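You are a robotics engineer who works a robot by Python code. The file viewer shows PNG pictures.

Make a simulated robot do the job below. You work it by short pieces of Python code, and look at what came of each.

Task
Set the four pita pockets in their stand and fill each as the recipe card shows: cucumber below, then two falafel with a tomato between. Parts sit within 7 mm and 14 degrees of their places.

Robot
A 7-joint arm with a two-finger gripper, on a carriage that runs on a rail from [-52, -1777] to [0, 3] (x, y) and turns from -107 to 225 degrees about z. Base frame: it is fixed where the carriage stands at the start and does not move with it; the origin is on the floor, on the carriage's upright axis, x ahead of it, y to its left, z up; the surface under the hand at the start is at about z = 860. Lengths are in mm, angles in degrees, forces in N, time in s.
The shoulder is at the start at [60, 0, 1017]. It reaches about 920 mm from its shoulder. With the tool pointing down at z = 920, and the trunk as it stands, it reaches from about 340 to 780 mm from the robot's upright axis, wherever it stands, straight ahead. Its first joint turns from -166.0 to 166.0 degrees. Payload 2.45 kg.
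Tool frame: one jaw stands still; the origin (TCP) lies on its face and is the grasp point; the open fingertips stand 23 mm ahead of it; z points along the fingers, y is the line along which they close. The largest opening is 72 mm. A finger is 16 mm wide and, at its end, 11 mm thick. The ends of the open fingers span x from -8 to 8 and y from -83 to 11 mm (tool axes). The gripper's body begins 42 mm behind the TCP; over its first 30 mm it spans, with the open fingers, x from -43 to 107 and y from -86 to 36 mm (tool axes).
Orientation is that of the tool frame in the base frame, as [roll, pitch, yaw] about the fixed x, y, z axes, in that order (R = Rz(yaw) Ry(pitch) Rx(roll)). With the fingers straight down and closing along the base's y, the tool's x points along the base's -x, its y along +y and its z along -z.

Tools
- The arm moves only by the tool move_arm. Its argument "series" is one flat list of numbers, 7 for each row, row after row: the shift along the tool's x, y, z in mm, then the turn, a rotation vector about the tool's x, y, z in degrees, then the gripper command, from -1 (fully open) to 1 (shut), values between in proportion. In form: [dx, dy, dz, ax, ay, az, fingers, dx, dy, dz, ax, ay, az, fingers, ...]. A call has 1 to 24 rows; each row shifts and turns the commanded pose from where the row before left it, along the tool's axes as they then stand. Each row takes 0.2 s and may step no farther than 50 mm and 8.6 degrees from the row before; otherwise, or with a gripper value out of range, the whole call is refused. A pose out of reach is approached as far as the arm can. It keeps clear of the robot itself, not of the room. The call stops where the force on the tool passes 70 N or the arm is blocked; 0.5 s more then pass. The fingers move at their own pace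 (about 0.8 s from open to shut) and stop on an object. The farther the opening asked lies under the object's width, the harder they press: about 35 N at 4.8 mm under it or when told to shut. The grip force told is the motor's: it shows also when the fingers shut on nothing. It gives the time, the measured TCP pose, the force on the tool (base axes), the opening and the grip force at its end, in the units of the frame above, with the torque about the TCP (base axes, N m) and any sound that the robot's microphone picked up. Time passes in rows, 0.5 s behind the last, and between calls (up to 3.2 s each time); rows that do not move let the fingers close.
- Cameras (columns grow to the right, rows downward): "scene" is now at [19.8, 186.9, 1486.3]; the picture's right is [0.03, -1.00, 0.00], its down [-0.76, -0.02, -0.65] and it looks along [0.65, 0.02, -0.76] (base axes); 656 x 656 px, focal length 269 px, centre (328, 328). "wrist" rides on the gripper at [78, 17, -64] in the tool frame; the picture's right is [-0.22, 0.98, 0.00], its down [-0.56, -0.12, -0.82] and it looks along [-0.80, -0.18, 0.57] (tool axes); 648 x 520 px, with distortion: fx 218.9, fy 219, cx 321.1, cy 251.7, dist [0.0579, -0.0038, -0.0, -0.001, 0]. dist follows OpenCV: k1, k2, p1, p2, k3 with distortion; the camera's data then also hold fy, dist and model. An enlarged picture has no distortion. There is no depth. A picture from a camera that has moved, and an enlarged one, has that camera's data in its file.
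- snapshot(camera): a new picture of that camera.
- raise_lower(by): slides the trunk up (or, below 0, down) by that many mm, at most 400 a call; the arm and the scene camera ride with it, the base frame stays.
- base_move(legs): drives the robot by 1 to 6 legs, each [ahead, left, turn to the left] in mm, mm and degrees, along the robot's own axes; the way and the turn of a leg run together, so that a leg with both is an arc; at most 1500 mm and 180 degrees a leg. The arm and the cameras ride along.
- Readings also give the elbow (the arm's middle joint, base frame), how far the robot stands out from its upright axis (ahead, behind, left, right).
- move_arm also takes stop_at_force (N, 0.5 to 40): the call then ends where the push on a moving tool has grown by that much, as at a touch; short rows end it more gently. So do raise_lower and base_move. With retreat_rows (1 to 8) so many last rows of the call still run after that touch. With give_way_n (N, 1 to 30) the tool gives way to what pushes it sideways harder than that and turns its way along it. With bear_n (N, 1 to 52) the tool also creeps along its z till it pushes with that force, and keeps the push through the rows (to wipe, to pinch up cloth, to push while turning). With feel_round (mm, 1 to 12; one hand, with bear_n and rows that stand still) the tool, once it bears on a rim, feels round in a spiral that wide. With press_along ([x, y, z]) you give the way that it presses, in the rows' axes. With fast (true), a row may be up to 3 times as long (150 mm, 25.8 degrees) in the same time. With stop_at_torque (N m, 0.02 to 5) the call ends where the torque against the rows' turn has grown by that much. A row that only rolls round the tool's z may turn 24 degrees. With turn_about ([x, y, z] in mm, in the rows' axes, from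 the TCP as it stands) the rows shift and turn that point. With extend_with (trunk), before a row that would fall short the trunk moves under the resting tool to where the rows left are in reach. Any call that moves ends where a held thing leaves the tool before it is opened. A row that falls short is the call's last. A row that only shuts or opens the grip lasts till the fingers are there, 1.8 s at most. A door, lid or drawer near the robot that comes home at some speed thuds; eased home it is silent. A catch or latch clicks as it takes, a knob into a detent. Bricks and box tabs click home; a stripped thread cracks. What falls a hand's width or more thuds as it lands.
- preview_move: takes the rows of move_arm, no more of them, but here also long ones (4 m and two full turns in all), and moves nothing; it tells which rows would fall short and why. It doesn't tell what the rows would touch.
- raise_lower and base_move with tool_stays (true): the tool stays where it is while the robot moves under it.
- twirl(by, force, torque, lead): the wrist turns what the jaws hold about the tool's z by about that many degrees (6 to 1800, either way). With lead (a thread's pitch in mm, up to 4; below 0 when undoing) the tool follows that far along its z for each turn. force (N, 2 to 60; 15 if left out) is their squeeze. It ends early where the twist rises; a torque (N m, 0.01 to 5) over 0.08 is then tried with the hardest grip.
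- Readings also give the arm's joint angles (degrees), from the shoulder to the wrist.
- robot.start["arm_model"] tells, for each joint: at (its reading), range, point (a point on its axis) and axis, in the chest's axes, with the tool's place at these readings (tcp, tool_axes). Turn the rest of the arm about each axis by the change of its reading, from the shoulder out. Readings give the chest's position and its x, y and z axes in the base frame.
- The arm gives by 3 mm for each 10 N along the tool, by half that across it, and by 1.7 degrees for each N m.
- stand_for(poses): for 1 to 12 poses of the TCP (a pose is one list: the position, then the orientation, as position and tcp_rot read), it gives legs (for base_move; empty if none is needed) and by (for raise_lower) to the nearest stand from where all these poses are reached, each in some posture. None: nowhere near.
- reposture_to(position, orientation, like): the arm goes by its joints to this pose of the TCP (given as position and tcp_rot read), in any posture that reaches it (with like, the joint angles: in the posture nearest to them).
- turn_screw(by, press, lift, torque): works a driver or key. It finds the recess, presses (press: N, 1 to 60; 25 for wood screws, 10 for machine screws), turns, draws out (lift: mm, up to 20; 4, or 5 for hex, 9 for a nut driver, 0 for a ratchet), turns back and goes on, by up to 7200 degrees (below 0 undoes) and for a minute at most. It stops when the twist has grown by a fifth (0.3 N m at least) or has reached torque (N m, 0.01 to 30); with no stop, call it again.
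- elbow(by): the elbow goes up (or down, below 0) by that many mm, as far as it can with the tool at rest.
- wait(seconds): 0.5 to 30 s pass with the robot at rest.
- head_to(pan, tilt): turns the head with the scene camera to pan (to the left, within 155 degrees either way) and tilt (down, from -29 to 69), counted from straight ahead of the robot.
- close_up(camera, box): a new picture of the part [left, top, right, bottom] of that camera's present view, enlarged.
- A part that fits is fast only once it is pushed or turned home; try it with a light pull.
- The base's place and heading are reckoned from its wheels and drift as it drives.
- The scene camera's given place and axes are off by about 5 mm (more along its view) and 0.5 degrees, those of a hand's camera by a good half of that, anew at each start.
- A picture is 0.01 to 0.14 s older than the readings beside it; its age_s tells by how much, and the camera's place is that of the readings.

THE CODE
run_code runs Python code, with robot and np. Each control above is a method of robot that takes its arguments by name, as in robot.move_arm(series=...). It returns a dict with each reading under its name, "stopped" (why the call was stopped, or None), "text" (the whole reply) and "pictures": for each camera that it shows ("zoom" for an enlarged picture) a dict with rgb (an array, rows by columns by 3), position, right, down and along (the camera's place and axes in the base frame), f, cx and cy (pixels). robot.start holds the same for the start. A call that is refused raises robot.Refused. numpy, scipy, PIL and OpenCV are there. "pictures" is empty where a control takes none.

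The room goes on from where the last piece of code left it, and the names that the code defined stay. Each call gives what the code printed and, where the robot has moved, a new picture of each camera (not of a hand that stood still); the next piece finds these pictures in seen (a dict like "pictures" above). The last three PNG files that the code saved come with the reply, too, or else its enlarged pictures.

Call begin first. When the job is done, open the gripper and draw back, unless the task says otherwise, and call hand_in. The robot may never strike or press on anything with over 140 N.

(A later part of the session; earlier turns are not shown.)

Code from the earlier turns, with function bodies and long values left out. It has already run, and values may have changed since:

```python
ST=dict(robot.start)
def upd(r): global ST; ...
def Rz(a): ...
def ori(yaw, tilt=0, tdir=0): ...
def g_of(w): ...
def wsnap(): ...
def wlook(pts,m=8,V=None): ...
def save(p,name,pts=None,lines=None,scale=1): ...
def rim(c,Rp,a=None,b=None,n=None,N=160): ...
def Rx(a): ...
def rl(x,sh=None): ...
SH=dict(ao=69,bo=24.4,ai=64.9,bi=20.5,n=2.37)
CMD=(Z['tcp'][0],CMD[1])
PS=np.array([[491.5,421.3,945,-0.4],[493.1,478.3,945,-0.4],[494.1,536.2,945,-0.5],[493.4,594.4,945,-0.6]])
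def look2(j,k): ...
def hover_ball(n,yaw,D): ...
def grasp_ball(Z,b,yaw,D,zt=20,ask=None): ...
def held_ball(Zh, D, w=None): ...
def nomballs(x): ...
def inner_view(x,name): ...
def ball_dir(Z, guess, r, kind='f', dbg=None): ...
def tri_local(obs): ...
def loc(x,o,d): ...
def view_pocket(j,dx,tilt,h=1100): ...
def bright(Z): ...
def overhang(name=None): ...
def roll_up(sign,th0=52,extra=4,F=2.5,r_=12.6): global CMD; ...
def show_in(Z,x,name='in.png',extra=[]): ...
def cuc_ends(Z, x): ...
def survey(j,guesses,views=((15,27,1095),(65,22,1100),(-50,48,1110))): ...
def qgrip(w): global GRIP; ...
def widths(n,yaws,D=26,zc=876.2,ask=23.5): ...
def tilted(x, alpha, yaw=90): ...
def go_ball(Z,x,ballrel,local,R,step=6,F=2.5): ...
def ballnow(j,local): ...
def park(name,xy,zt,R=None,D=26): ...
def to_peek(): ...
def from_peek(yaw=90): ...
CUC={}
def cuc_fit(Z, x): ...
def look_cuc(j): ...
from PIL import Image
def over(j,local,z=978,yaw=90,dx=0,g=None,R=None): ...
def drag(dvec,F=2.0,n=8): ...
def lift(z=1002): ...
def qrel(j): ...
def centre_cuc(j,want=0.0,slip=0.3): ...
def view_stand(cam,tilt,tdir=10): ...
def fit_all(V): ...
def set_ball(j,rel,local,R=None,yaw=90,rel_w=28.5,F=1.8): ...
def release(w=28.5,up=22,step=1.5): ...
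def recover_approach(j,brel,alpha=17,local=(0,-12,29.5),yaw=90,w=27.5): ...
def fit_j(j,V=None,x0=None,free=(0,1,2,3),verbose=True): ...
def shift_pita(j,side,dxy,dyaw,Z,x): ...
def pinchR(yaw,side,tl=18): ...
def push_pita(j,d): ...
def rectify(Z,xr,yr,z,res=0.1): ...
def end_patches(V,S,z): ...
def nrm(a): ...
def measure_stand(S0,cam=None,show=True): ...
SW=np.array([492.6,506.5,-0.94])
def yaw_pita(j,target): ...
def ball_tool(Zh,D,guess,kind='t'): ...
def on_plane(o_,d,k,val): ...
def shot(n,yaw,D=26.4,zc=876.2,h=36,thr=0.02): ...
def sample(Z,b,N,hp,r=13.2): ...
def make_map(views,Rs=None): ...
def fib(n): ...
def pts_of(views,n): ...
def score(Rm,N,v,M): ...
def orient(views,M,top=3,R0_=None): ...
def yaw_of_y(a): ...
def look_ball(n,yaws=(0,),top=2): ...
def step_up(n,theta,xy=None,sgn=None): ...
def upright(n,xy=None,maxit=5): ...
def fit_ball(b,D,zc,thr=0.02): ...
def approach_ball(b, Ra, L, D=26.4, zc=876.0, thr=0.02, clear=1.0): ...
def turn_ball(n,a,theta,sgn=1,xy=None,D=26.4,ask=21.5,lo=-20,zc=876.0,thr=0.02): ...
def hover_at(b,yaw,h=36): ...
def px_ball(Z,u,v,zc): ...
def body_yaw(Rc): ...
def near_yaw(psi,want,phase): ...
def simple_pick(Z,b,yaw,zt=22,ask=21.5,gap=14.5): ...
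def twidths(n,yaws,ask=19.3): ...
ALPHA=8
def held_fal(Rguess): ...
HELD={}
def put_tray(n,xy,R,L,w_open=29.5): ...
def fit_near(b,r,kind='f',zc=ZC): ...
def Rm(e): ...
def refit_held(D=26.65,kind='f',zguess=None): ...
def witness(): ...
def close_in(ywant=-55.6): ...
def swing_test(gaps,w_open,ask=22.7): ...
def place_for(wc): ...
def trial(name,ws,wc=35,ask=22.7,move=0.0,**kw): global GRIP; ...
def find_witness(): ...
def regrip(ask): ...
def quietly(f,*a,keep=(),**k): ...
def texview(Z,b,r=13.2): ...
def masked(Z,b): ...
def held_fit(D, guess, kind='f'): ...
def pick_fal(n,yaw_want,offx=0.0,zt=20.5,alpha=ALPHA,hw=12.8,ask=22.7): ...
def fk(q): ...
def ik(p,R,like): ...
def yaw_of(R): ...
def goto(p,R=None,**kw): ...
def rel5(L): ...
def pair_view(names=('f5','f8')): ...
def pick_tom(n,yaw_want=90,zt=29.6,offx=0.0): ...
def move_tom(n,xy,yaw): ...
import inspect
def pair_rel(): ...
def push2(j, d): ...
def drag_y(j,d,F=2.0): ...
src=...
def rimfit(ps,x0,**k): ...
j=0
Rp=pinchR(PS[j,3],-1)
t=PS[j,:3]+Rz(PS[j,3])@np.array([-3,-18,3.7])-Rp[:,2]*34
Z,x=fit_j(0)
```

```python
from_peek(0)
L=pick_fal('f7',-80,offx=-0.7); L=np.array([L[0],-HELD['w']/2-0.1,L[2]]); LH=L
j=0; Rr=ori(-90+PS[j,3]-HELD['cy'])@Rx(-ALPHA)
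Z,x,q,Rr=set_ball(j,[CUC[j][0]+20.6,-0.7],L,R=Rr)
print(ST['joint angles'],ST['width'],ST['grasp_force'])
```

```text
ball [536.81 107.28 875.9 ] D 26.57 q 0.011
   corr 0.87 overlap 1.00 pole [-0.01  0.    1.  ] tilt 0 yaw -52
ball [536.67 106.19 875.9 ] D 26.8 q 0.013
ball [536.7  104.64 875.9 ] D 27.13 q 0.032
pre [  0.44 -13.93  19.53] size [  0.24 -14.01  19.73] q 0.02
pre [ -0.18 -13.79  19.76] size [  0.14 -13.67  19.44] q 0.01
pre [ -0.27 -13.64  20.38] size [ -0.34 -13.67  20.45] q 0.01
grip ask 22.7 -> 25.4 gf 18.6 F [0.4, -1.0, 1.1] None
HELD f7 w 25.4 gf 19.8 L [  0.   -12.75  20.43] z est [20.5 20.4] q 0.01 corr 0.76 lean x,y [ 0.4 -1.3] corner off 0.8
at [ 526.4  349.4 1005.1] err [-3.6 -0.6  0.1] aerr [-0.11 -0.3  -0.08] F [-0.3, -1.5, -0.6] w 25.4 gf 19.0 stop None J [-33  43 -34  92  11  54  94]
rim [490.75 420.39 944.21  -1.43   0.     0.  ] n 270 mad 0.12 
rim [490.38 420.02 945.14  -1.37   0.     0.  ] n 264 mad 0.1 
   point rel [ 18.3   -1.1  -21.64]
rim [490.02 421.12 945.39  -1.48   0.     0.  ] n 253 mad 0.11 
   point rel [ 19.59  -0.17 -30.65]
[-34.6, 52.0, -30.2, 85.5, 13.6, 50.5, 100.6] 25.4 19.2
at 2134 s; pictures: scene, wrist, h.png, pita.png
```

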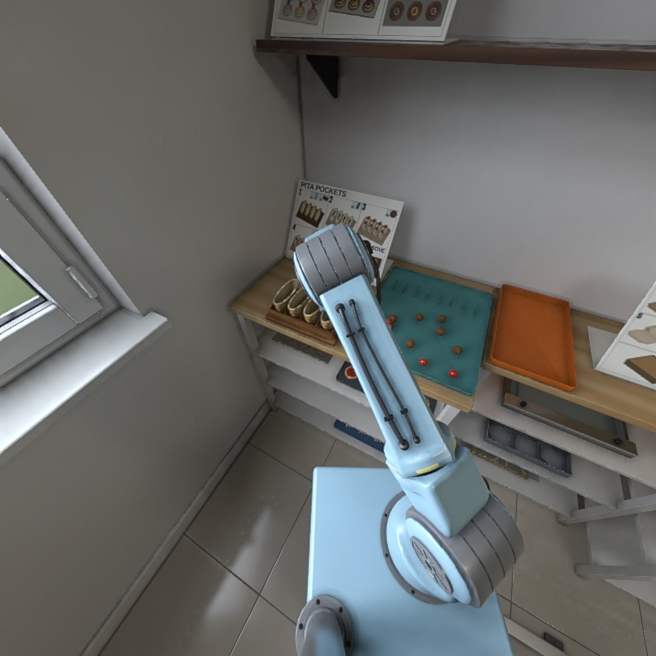

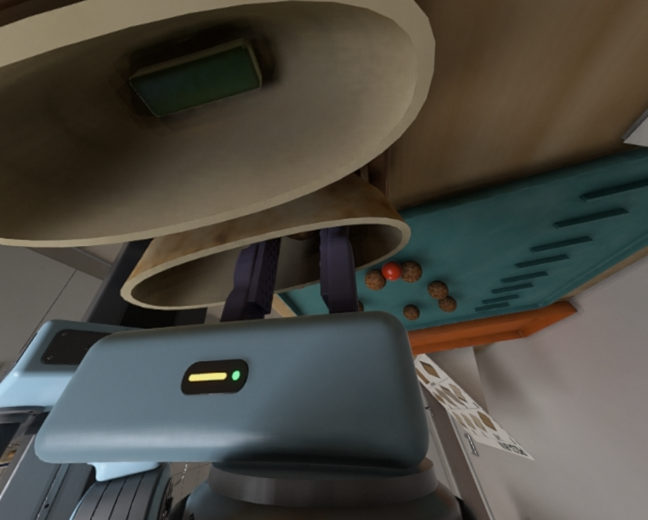

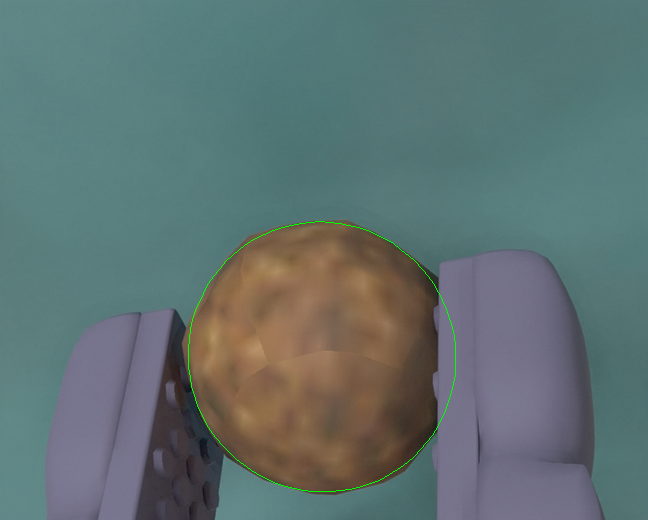

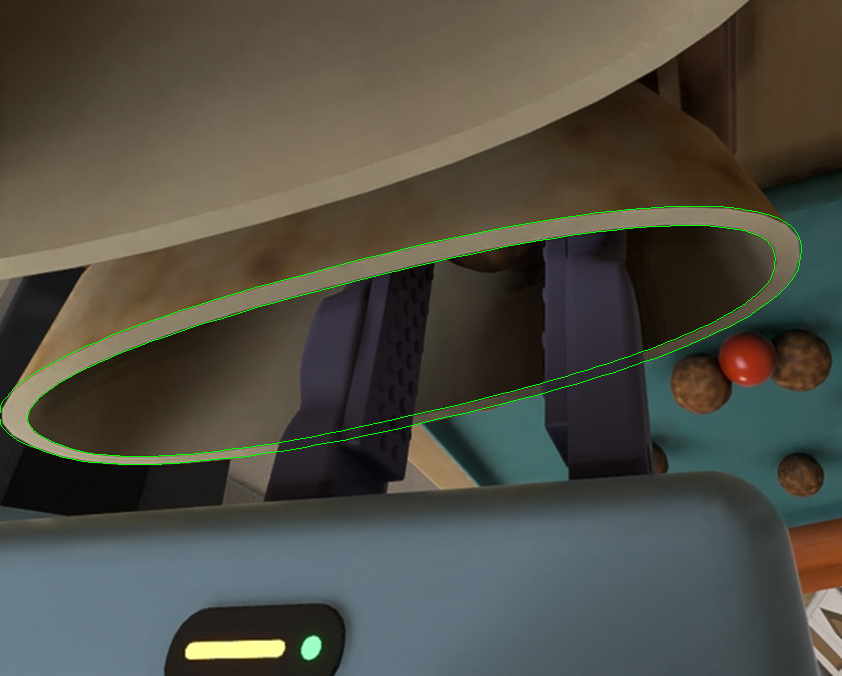

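```python
def bq(j,L):
    Z,x,_=qrel(j); p,R=Z['tcp']; return Z,x,Rz(x[3]).T@(p+R@np.array(L,float)-x[:3])
def nudge(d,x,step=1.0,F=None):
    kw={} if F is None else dict(stop_at_force=F)
    return quietly(goto,CMD[0]+Rz(x[3])@np.array(d,float),CMD[1],step=step,gain=0,quiet=True,**kw)
def trim(j,rel,L,tol=(0.35,0.5,0.6),n=5):
    for it in range(n+1):
        Z,x,q=bq(j,L); e=np.array(rel,float)-q; print('  at',q)
        if (np.abs(e)<tol).all() or it==n: break
        r=nudge(e*0.85,x,F=2.5)
        if r['stopped']: print('!! stopped in trim',r['wrist_force'])
    return Z,x,q
def touch_down(j,rel,L,z0=-34.3,tolx=0.55):
    for k in range(3):
        Z,x,q=trim(j,[rel[0],rel[1],z0],L)
        for m in range(3):
            r=nudge([0,0,-4.5],x,step=0.7,F=1.5); f=upd(robot.wait(seconds=0.5))['wrist_force']
            Z,x,q=bq(j,L); print('touch',bool(r['stopped']),q,f)
            if r['stopped'] and (f[2]>0.7 or q[2]<-36.0): break
        if abs(q[0]-rel[0])<tolx and abs(q[1]-rel[1])<1.0: break
        if k<2: nudge([0,0,2.0],x); z0=q[2]+1.6
    return Z,x,q
Z,x,q=touch_down(0,[CUC[0][0]+20.6,-0.7],LH)
```

```text
at [ 19.59  -0.16 -30.65]
  at [ 19.45  -1.56 -34.29]
  at [ 20.1   -0.69 -34.67]
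touch True [ 20.22  -0.25 -36.07] [0.0, 0.3, 0.2]
at 2138 s; pictures: scene, wrist, 3373_zoom.png, 3376_zoom.png, 3380_zoom.png
```

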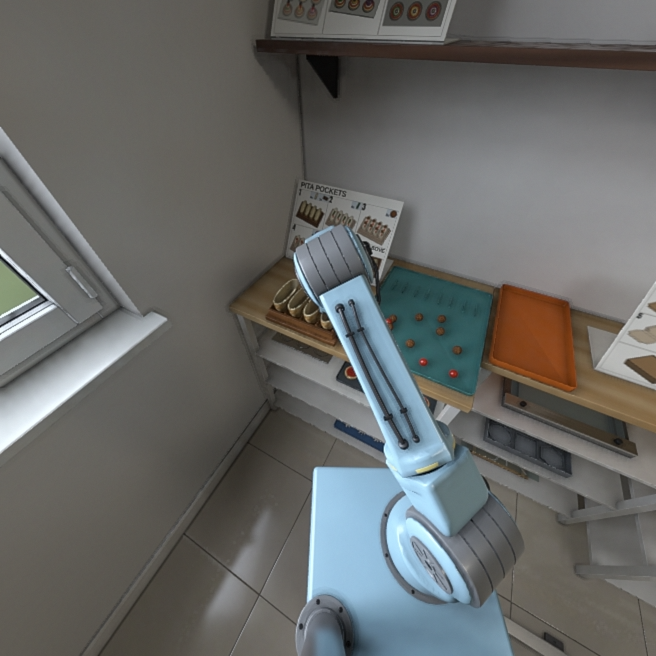

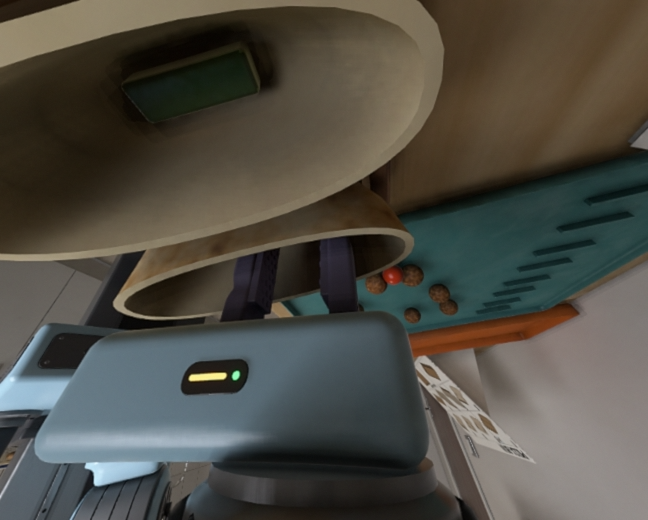

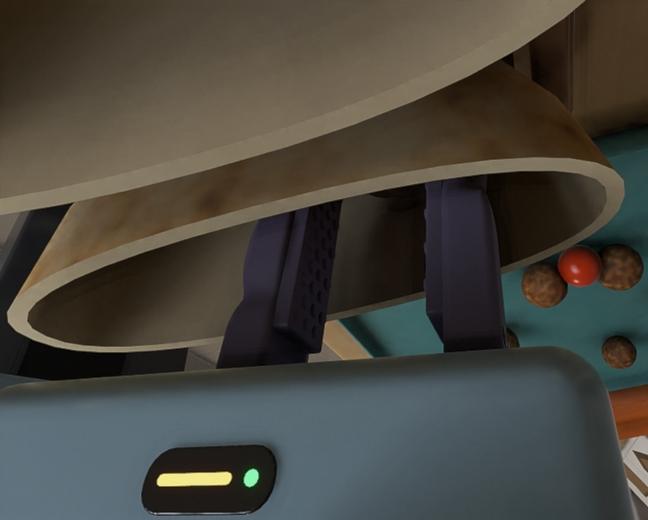

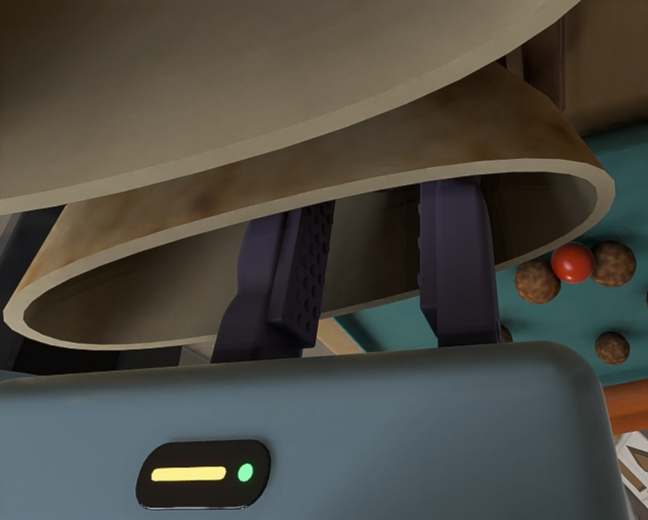

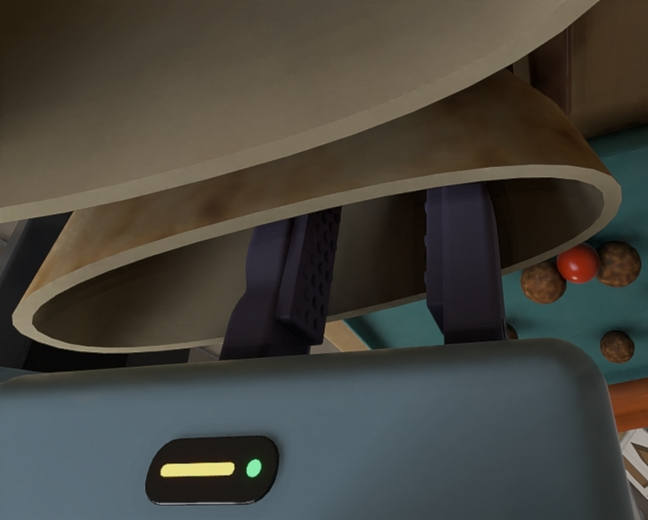

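```python
def let_go(w=29.5,out=1.2):
    qgrip(w); p,R=CMD; o=R[:,1]*[1,1,0]; o/=np.linalg.norm(o)
    quietly(goto,p+o*out-R[:,2]*0.5,R,step=0.6,gain=0,quiet=True); p,R=CMD
    quietly(goto,p-R[:,2]*18,R,step=2.0,gain=0,quiet=True); p,R=CMD
    quietly(goto,p-R[:,2]*12,R,step=6.0,gain=0,quiet=True); p,R=CMD
    quietly(goto,[p[0],p[1],1002],R,step=12,gain=0.1,quiet=True)
def collage(files,out='col.png',s=0.5):
    ims=[Image.open(f).convert('RGB') for f in files]; ims=[i.resize((int(i.width*s),int(i.height*s)),Image.LANCZOS) for i in ims]
    W=Image.new('RGB',(sum(i.width for i in ims),max(i.height for i in ims))); x0=0
    for i in ims: W.paste(i,(x0,0)); x0+=i.width
    W.save(out)
let_go(); quietly(to_peek)
o=survey(0,{'A':((20,-0.3,-36.3),13.2,'f')})
```

```text
rim [492.01 421.15 944.45  -1.38   0.     0.  ] n 261 mad 0.08 
   cucumber (array([-22.45,   5.67]), array([-5.87,  5.18]))
rim [489.99 422.1  944.05  -1.27   0.     0.  ] n 252 mad 0.09 
   cucumber (array([-21.85,   2.02]), array([-5.79,  5.27]))
rim [492.21 420.9  944.71  -1.58   0.     0.  ] n 308 mad 0.12 
   cucumber (array([-22.79,   8.5 ]), array([-5.64,  4.79]))
A [ 19.93  -0.7  -37.24] [0.1, 0.2, 0.1] off nominal 6.8
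at 2155 s; pictures: scene, wrist, v0.png, v1.png, v2.png
```

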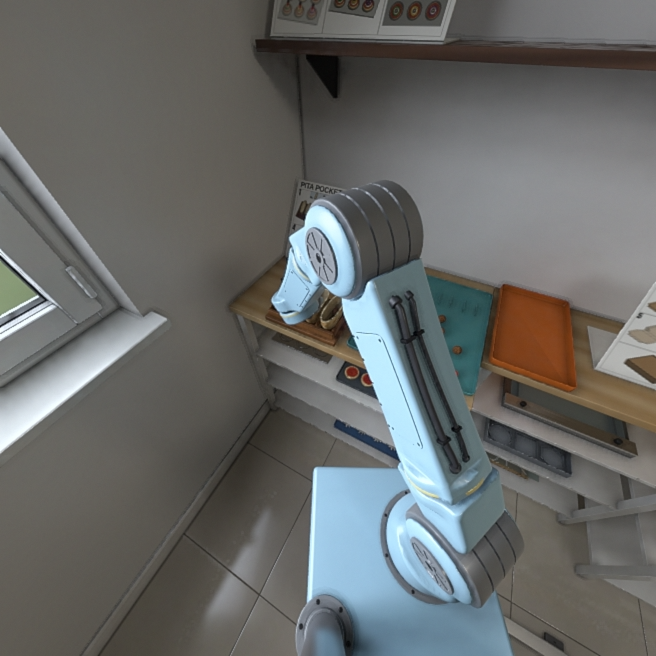

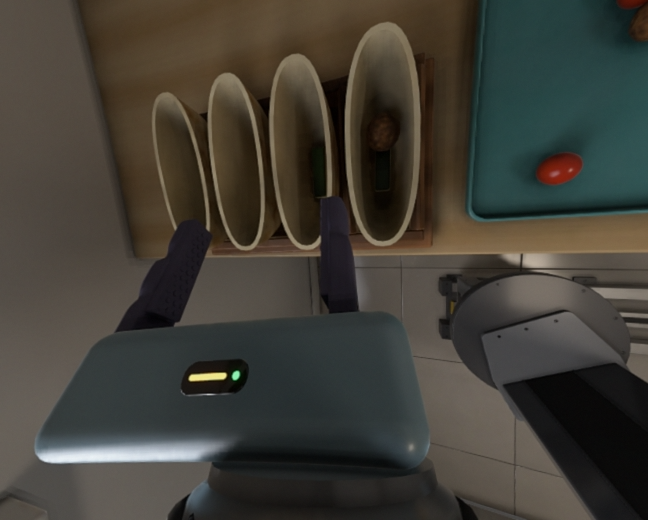

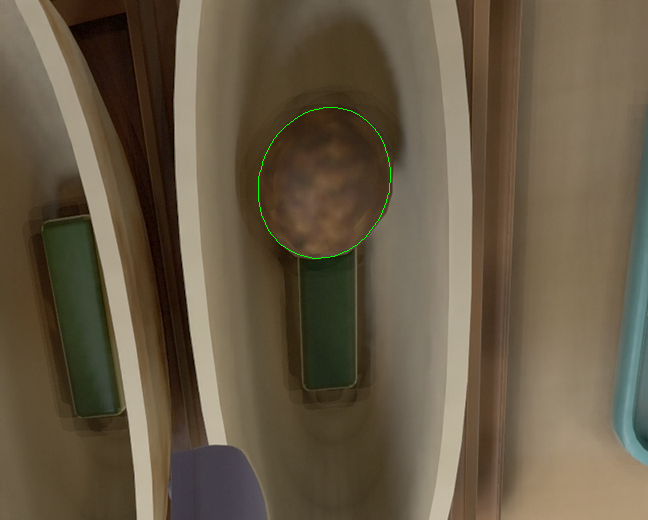

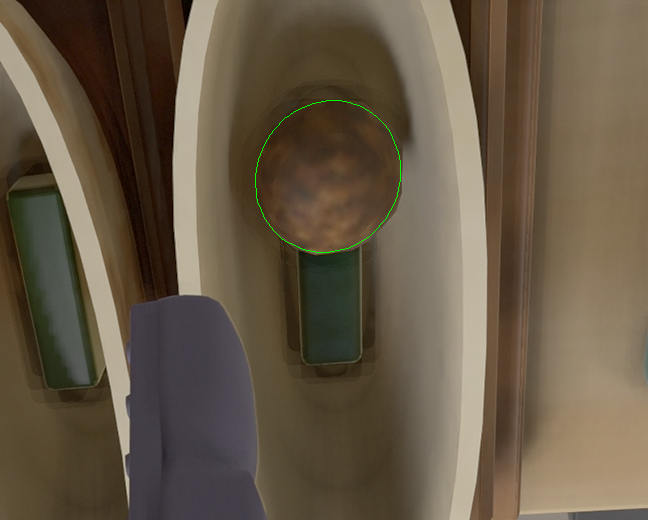

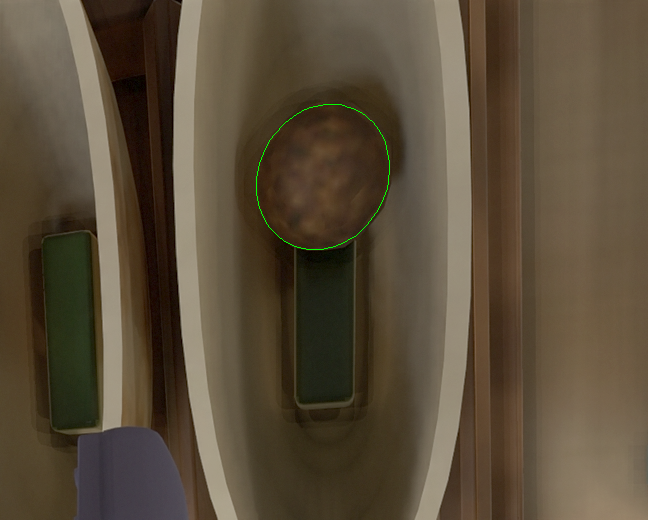

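```python
FA={0:o['A']}; FB={}
print(SH, 'inner half-length at |y|=9:',SH['ai']*(1-(9/SH['bi'])**SH['n'])**(1/SH['n']))
quietly(from_peek,90)
L=quietly(pick_fal,'f3',90,offx=0.7,zt=26,alpha=-15,hw=12.45,ask=22.2,keep=('HELD',)); LH=np.array([L[0],-HELD['w']/2-0.1,L[2]])
j=0; Rr=ori(90+PS[j,3]-HELD['cy'])@Rx(15)
Z,x,q,Rr=quietly(set_ball,j,[-20.7,-0.7],LH,R=Rr,keep=('point',))
print(ST['joint angles'],ST['width'],ST['grasp_force'])
```

```text
{'ao': 69, 'bo': 24.4, 'ai': 64.9, 'bi': 20.5, 'n': 2.37} inner half-length at |y|=9: 60.83473657883356
HELD f3 w 24.5 gf 19.8 L [  1.23 -12.68  25.91] z est [25.9 25.9] q 0.01 corr 0.71 lean x,y [ 1.5 -1.5] corner off 0.9
   point rel [-17.59  -0.35 -21.31]
!! weak rim fit; best (188, 0.15266825244998086) [491.17 421.23 944.21  -1.55]
   point rel [-20.56  -0.33 -32.2 ]
[-21.4, 42.8, 3.5, 99.7, -37.2, 36.0, -25.4] 24.5 19.2
at 2179 s; pictures: scene, wrist, h.png, pita.png
```

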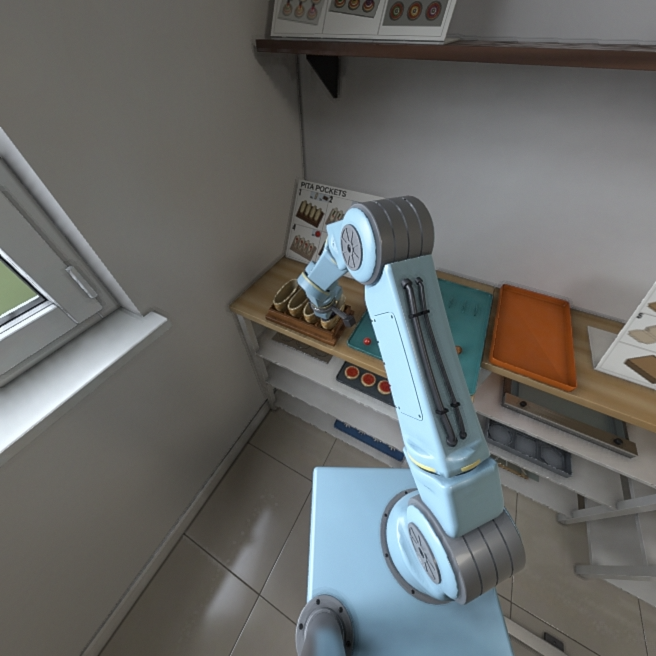

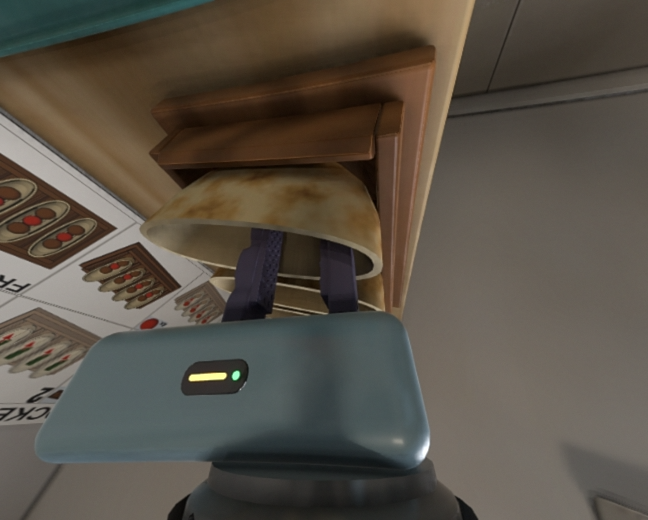

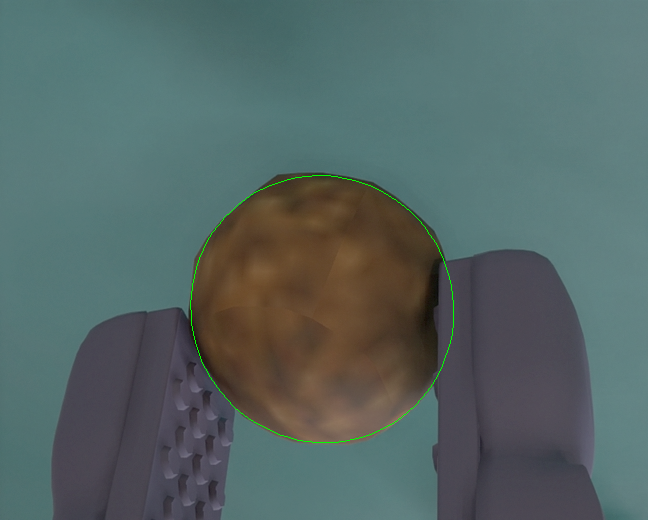

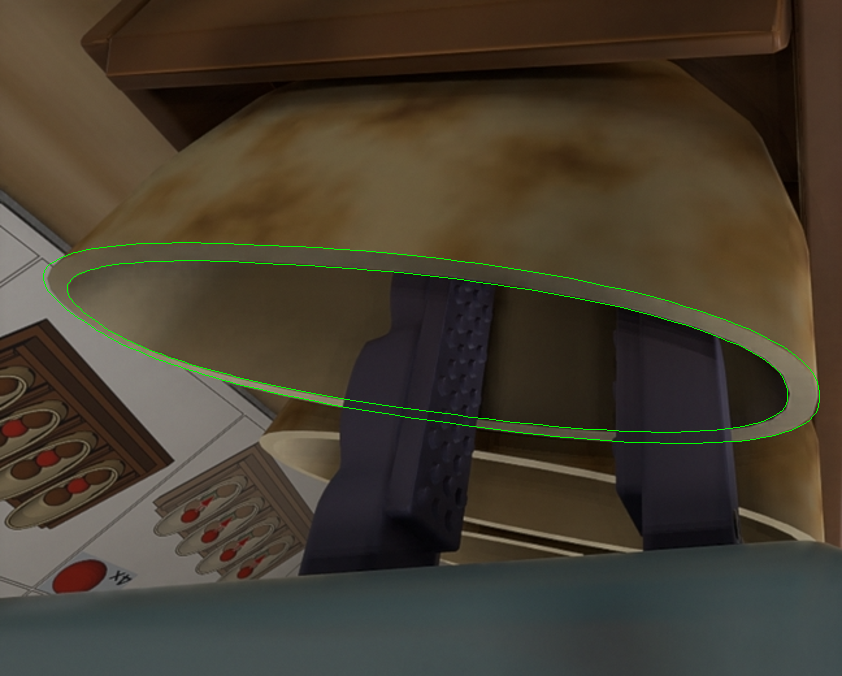

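```python
exec(inspect.getsource(rimfit).replace('NFIT[0]<170 or NFIT[1]>0.22','NFIT[0]<145 or NFIT[1]>0.27')) if False else None
def rimfit(ps,x0,**k):
    x=_rimfit(ps,x0,**k); best=(NFIT,x)
    if NFIT[0]<150 or NFIT[1]>0.27:
        k2=dict(k,verbose=False)
        for dy in (-6,-3,3,6):
            for dyaw in (-2,0,2):
                y=np.array(x0,float).copy(); y[1]+=dy; y[3]+=dyaw
                try: x=_rimfit(ps,y,**k2)
                except Exception: continue
                if NFIT[0]/(NFIT[1]+0.2)>best[0][0]/(best[0][1]+0.2): best=(NFIT,x)
        print('!! weak rim fit; best',best[0],best[1][:4])
    return best[1]
Z,x,q=touch_down(0,[-20.7,-0.7],LH)
assert -21.4<q[0]<-20.1 and q[2]<-35.2
let_go(29,1.2); quietly(to_peek)
o=quietly(survey,0,{'A':((20,-0.3,-36.3),13.2,'f'),'B':((-20,-0.3,-36.3),13.2,'f')},keep=('off nom','weak','fail'))
collage(['v0.png','v1.png','v2.png'],s=0.6)
```

```text
at [-20.59   1.73 -33.31]
  at [-20.96  -0.86 -33.69]
  at [-20.78  -1.14 -33.61]
  at [-21.33  -0.14 -34.94]
  at [-19.98  -2.91 -33.4 ]
  at [-20.79   0.98 -35.36]
touch True [-20.87   0.73 -37.24] [-0.3, 0.2, 0.6]
  at [-19.57  -1.38 -35.62]
  at [-21.09   0.64 -36.25]
  at [-21.69   0.38 -35.25]
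  at [-19.7   -1.13 -35.28]
!! weak rim fit; best (166, 0.15538350023179232) [491.9  422.34 945.61  -1.51]
  at [-21.4   -3.28 -35.15]
  at [-21.32   1.42 -36.28]
touch True [-20.4   -0.09 -36.22] [0.3, -0.1, -0.2]
A [ 19.91  -0.74 -37.48] [0.1, 0.2, 0.1] off nominal 6.9
B [-18.6    0.04 -37.55] [0.1, 0.0, 0.0] off nominal 8.1
at 2203 s; pictures: scene, wrist, v1.png, v2.png, col.png
```

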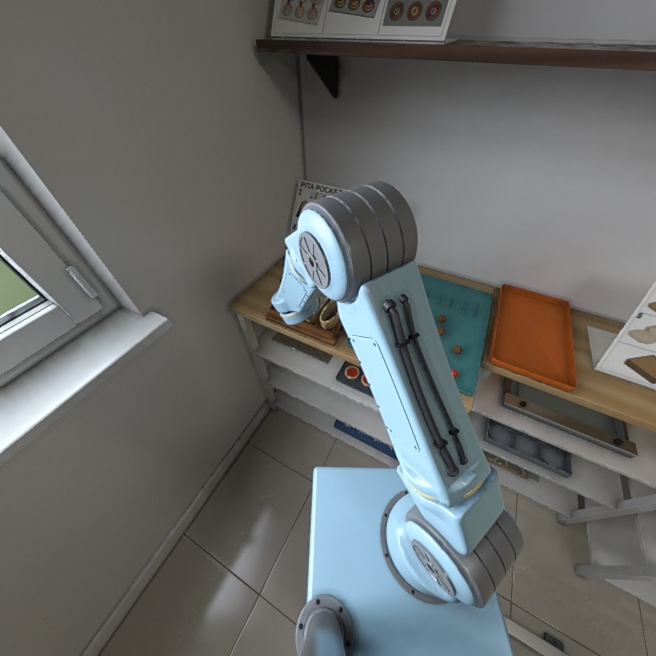

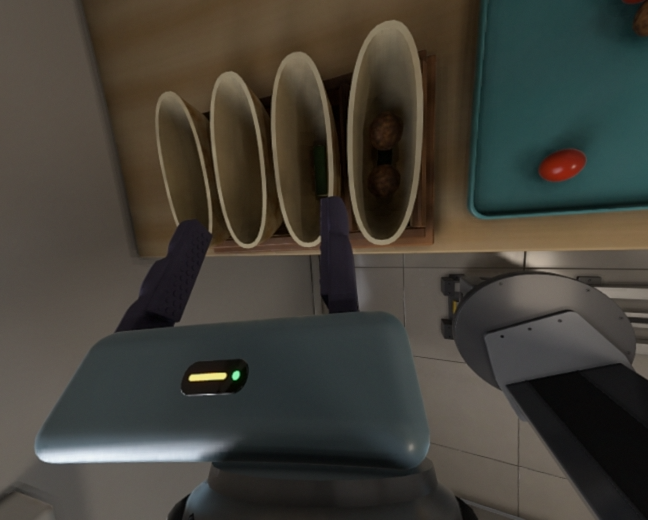

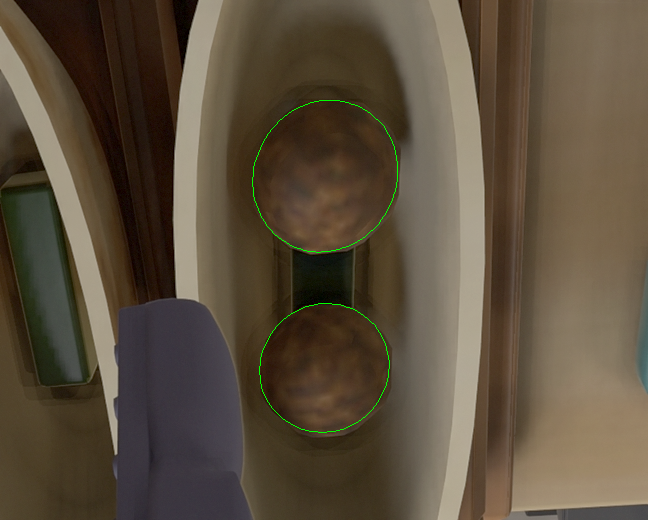

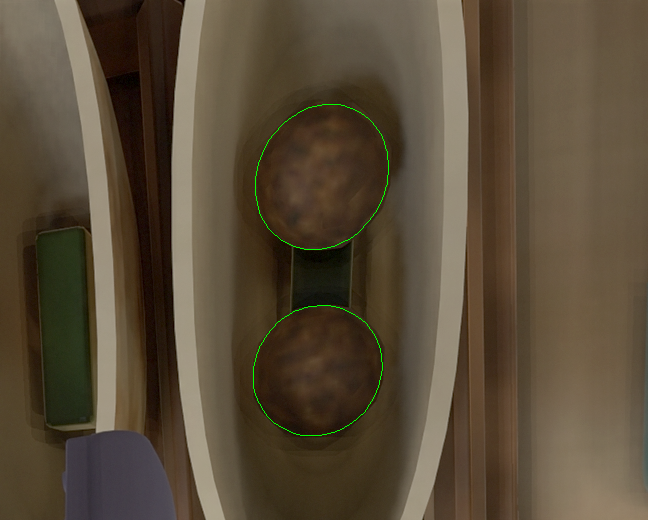

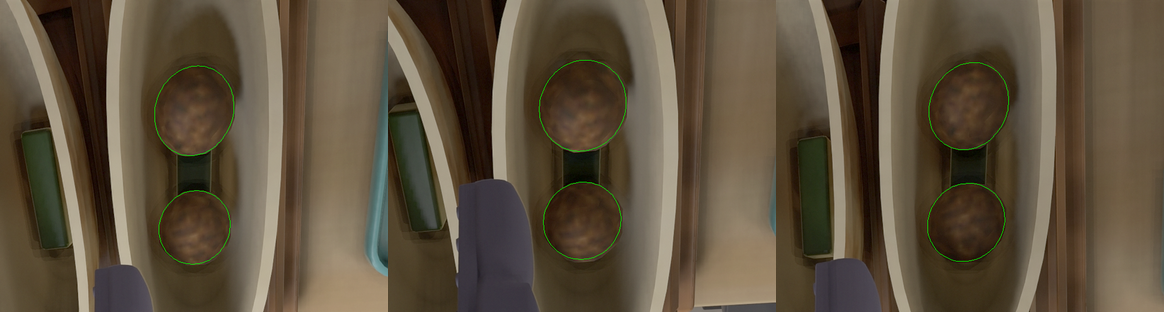

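```python
FA[0]=o['A']; FB[0]=o['B']
def bq(j,L):
    V=wsnap(); Z=wlook(rim(PS[j,:3],Rz(PS[j,3])),10,V); res=[]
    for dy,dz in ((0,0),(1.5,-1),(-1.5,1),(1.5,1),(-1.5,-1)):
        x=_rimfit([Z],PS[j]+[0,dy,dz,0],free=(0,1,2,3),rng=(3,2,1.2,0.8,0.8),verbose=False); res.append((NFIT[0]/(NFIT[1]+0.2),x,NFIT))
    res.sort(key=lambda r:-r[0]); x=res[0][1]; p,R=Z['tcp']
    if res[0][2][0]<150: print('!! weak',res[0][2])
    return Z,x,Rz(x[3]).T@(p+R@np.array(L,float)-x[:3])
def trim(j,rel,L,tol=(0.4,0.8,0.8),n=3):
    for it in range(n+1):
        Z,x,q=bq(j,L); e=np.array(rel,float)-q; print('  at',q)
        if (np.abs(e)<tol).all() or it==n: break
        r=nudge(e*([0.9,0.7,0.9] if it==0 else [0.7,0.5,0.6]),x,F=2.5)
        if r['stopped']: print('!! stopped in trim',r['wrist_force'])
    return Z,x,q
def touch_down(j,rel,L,z0=-34.0,tolx=0.55):
    for k in range(3):
        Z,x,q=trim(j,[rel[0],rel[1],z0],L)
        for m in range(3):
            r=nudge([0,0,-4.5],x,step=0.7,F=1.5); f=upd(robot.wait(seconds=0.5))['wrist_force']
            Z,x,q=bq(j,L); print('touch',bool(r['stopped']),q,f)
            if r['stopped'] and (f[2]>0.7 or q[2]<-35.8): break
        if abs(q[0]-rel[0])<tolx and abs(q[1]-rel[1])<1.2: break
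        if k<2: nudge([0,0,2.2],x); z0=q[2]+2.2
    return Z,x,q
def surv(j,g):
    o=quietly(survey,j,g,keep=('off nom','weak','fail')); collage(['v0.png','v1.png','v2.png'],s=0.6)
    for k in range(2): Image.new('RGB',(8,8)).save('z%d.png'%k)
    return o
def place_A(j,n,want=-80):
    quietly(from_peek,0)
    L=quietly(pick_fal,n,want,offx=-0.7,keep=('HELD',)); L=np.array([L[0],-HELD['w']/2-0.1,L[2]])
    assert abs(HELD['lean']).max()<5 and abs(HELD['cy'])<6
    Rr=ori(-90+PS[j,3]-HELD['cy'])@Rx(-ALPHA); rel=[CUC[j][0]+20.1,-0.7]
    Z,x,q,Rr=quietly(set_ball,j,rel,L,R=Rr,keep=('point',))
    Z,x,q=touch_down(j,rel,L); assert abs(q[0]-rel[0])<0.9 and q[2]<-35.2
    let_go(); quietly(to_peek)
    o=surv(j,{'A':((20,-0.5,-37),13.2,'f')}); FA[j]=o['A']
def place_B(j,n,want=90):
    quietly(from_peek,90)
    L=quietly(pick_fal,n,want,offx=0.7,zt=26,alpha=-15,hw=12.45,ask=22.2,keep=('HELD',)); L=np.array([L[0],-HELD['w']/2-0.1,L[2]])
    assert abs(HELD['lean']).max()<5 and abs(HELD['cy'])<6
    Rr=ori(90+PS[j,3]-HELD['cy'])@Rx(15); rel=[min(CUC[j][0]-20.7,FA[j][0]-40.5),-0.9]; assert rel[0]>CUC[j][0]-21.8
    Z,x,q,Rr=quietly(set_ball,j,rel,L,R=Rr,keep=('point',))
    Z,x,q=touch_down(j,rel,L); assert abs(q[0]-rel[0])<0.8 and q[2]<-35.2
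    let_go(29,1.2); quietly(to_peek)
    o=surv(j,{'A':(FA[j],13.2,'f'),'B':((-19.5,-0.5,-37),13.2,'f')}); FA[j]=o['A']; FB[j]=o['B']
print(CUC)
place_A(1,'f6')
```

```text
{0: array([-0.43, -0.38]), 1: array([0.33, 0.5 ]), 2: array([-0.2 ,  0.64]), 3: array([ 0.63, -0.49])}
HELD f6 w 25.0 gf 20.8 L [ -1.2  -12.96  20.36] z est [20.1 20.6] q 0.02 corr 0.71 lean x,y [-0.8 -0.5] corner off -1.3
   point rel [ 14.63  -1.79 -20.44]
   point rel [ 21.01   0.25 -31.47]
  at [ 21.     0.23 -31.48]
  at [ 20.58  -0.48 -33.82]
touch True [ 19.77  -0.68 -36.17] [0.1, -0.1, 1.2]
  at [ 19.75  -0.71 -34.36]
  at [ 19.71  -0.69 -34.07]
  at [ 21.18  -1.13 -34.1 ]
  at [ 20.71  -0.51 -34.1 ]
touch True [ 20.6   -0.27 -36.09] [0.2, -0.4, 1.5]
A [ 19.98  -0.54 -36.92] [0.2, 0.2, 0.2] off nominal 6.6
at 2256 s; pictures: scene, wrist, col.png, z0.png, z1.png
```

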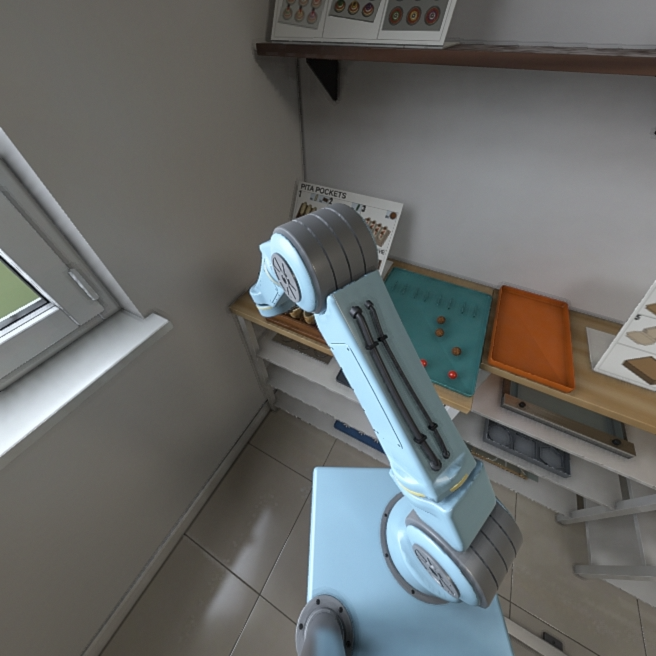

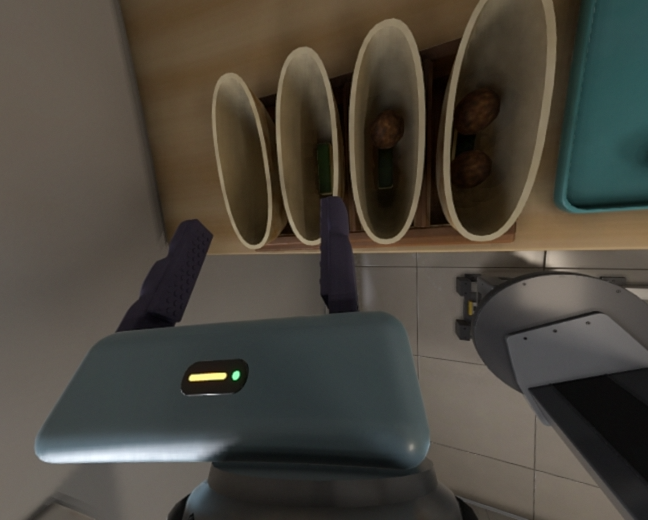

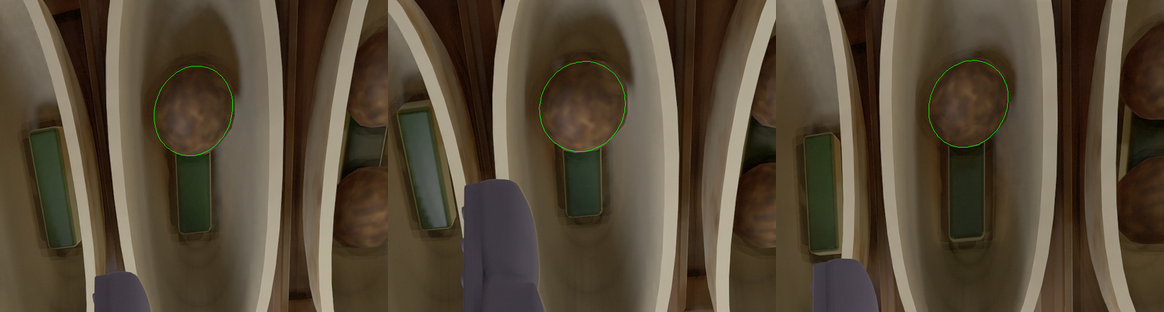

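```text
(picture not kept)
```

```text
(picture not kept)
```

```python
place_B(1,'f2')
```

```text
HELD f2 w 24.2 gf 15.6 L [  0.38 -12.38  27.26] z est [27.1 27.4] q 0.01 corr 0.79 lean x,y [-0.2 -0.5] corner off 0.5
   point rel [-17.64  -1.67 -21.1 ]
   point rel [-20.04   0.32 -33.22]
  at [-19.92  -1.37 -32.08]
  at [-20.59  -0.01 -33.71]
  at [-20.78  -0.22 -34.16]
touch True [-20.84  -1.56 -36.28] [0.0, 0.1, -0.3]
A [ 19.59  -0.52 -37.04] [0.1, 0.4, 0.4] off nominal 7.0
B [-20.04  -1.29 -37.67] [0.1, 0.2, 0.3] off nominal 6.9
at 2296 s; pictures: scene, wrist, col.png, z0.png, z1.png
```

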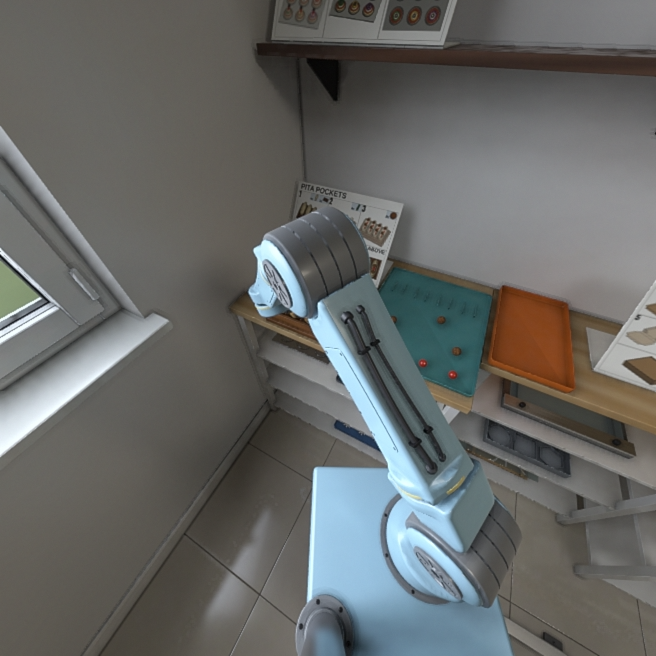

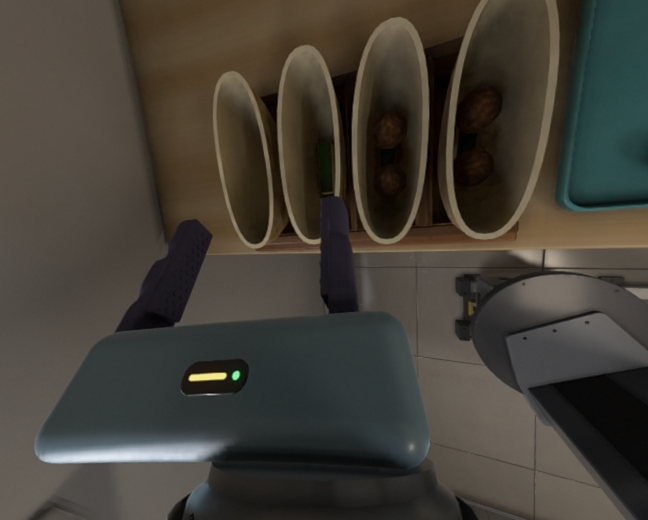

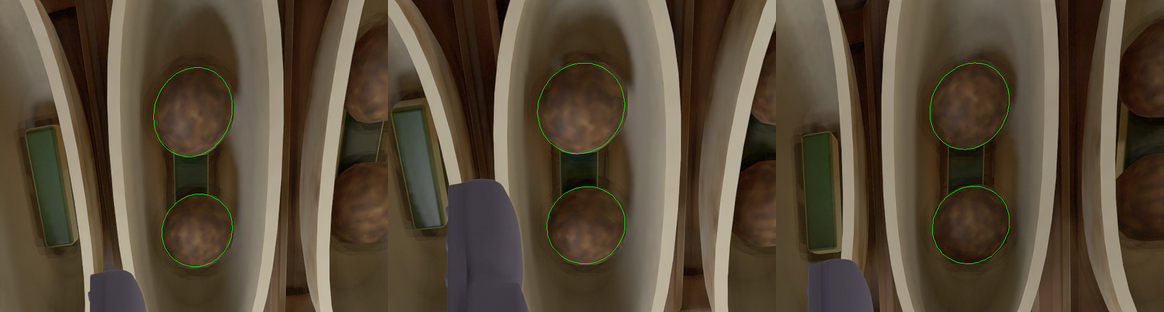

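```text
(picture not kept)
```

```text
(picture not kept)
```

```python
place_A(2,'f4')
```

```text
HELD f4 w 25.3 gf 19.3 L [ -0.91 -12.86  20.73] z est [20.6 20.8] q 0.04 corr 0.62 lean x,y [-0.1  0.7] corner off -1.3
   point rel [ 14.93   0.49 -19.96]
   point rel [ 20.1   -0.43 -32.56]
  at [ 20.09  -0.43 -32.56]
  at [ 20.2   -0.44 -33.22]
touch True [ 19.76  -0.97 -36.13] [0.0, -0.6, 1.1]
A [ 19.39  -1.57 -37.37] [0.0, 0.0, 0.0] off nominal 7.4
at 2345 s; pictures: scene, wrist, col.png, z0.png, z1.png
```

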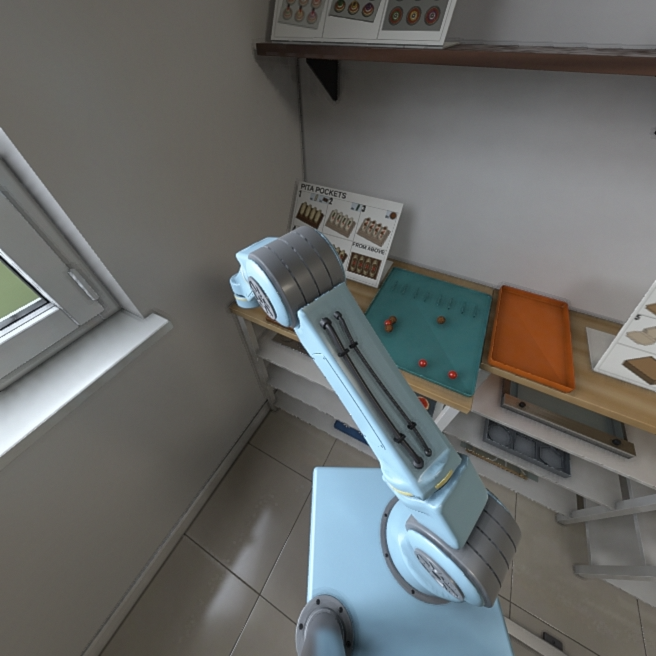

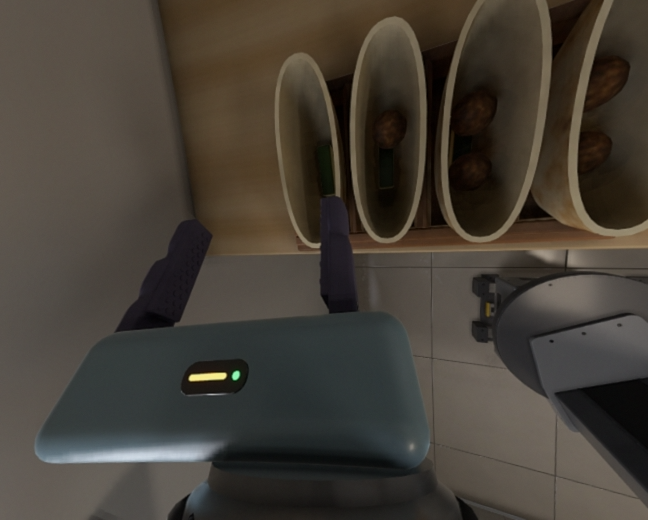

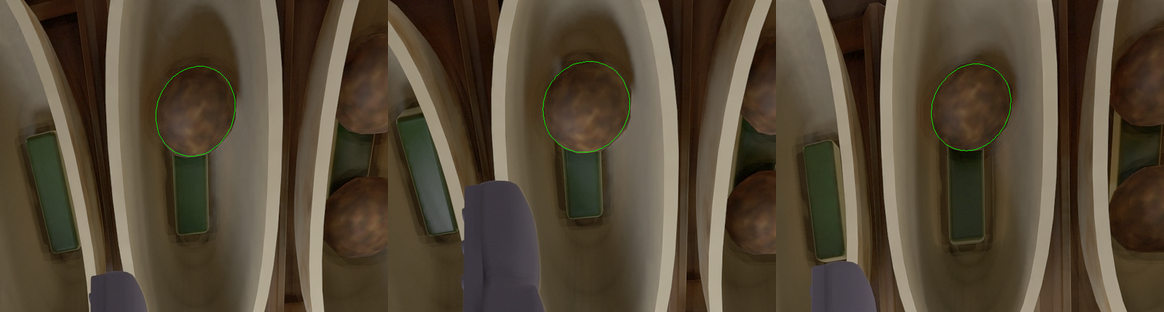

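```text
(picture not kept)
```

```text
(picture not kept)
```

```python
place_B(2,'f1')
```

```text
HELD f1 w 24.4 gf 17.6 L [  0.71 -12.69  25.92] z est [25.7 26.1] q 0.01 corr 0.58 lean x,y [ 0.3 -2.7] corner off -1.7
   point rel [-17.2    3.73 -21.96]
   point rel [-19.9   -3.83 -29.85]
  at [-19.91  -3.82 -29.85]
  at [-21.38  -1.49 -34.19]
touch True [-21.69  -1.69 -36.02] [-0.2, -0.8, 1.3]
  at [-21.66  -1.56 -34.3 ]
  at [-21.24  -1.36 -33.97]
touch True [-21.71  -1.01 -36.2 ] [0.2, 0.2, 0.3]
  at [-21.22  -2.1  -33.86]
  at [-20.93  -1.23 -34.03]
touch True [-21.79  -1.31 -36.06] [-0.6, 0.3, 0.0]
A [ 19.45  -1.56 -37.08] [0.1, 0.1, 0.0] off nominal 7.3
B [-20.55  -0.74 -37.72] [0.0, 0.0, 0.1] off nominal 6.4
at 2392 s; pictures: scene, wrist, col.png, z0.png, z1.png
```

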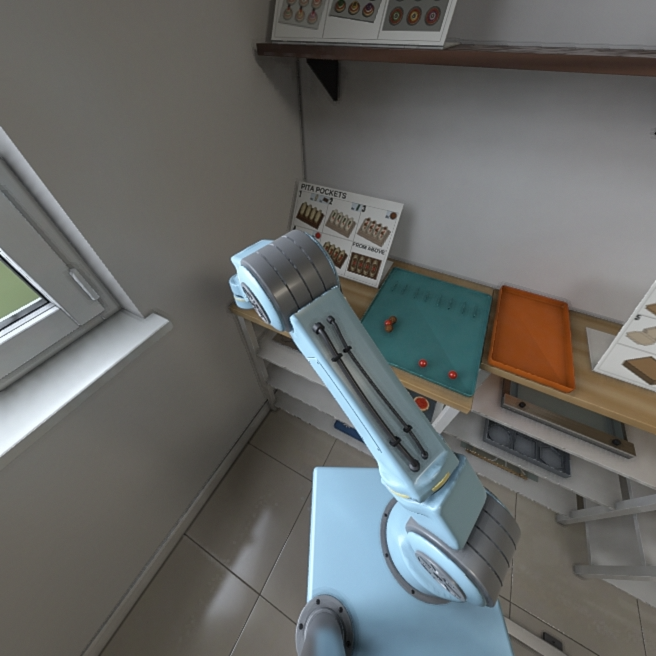

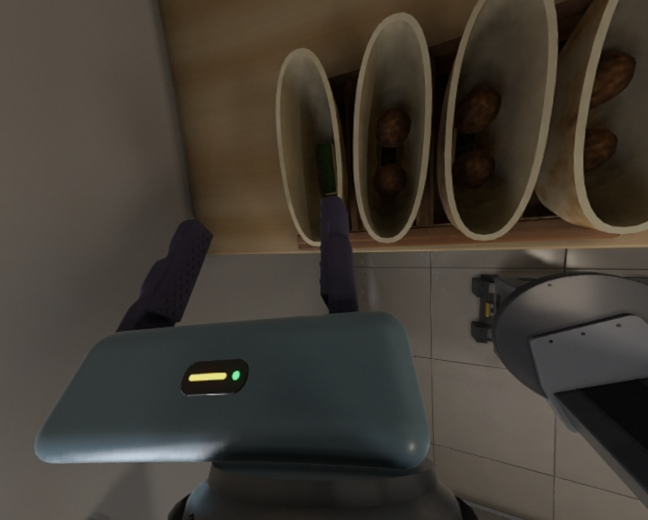

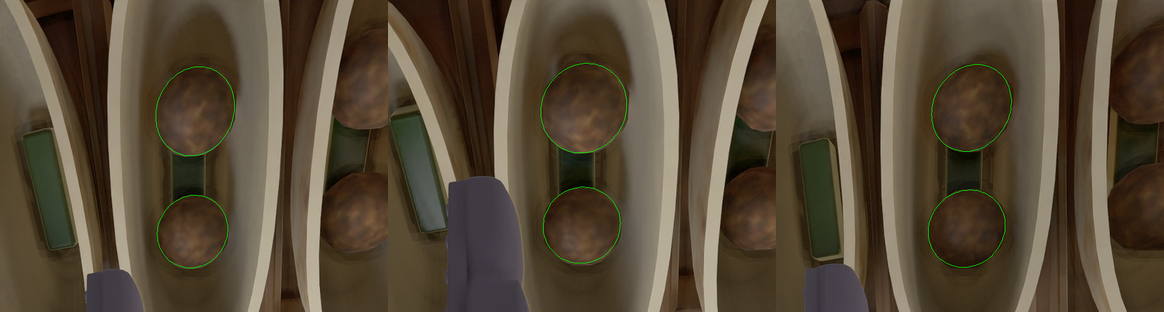

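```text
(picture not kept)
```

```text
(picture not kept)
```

```python
def look_pita(j):
    Z,x,_=bq(j,[0,0,0]); save(Z,'pita.png',lines=rl(x),scale=0.6); return Z,x
```

```text
at 2392 s; pictures: none, as the robot has not moved
```

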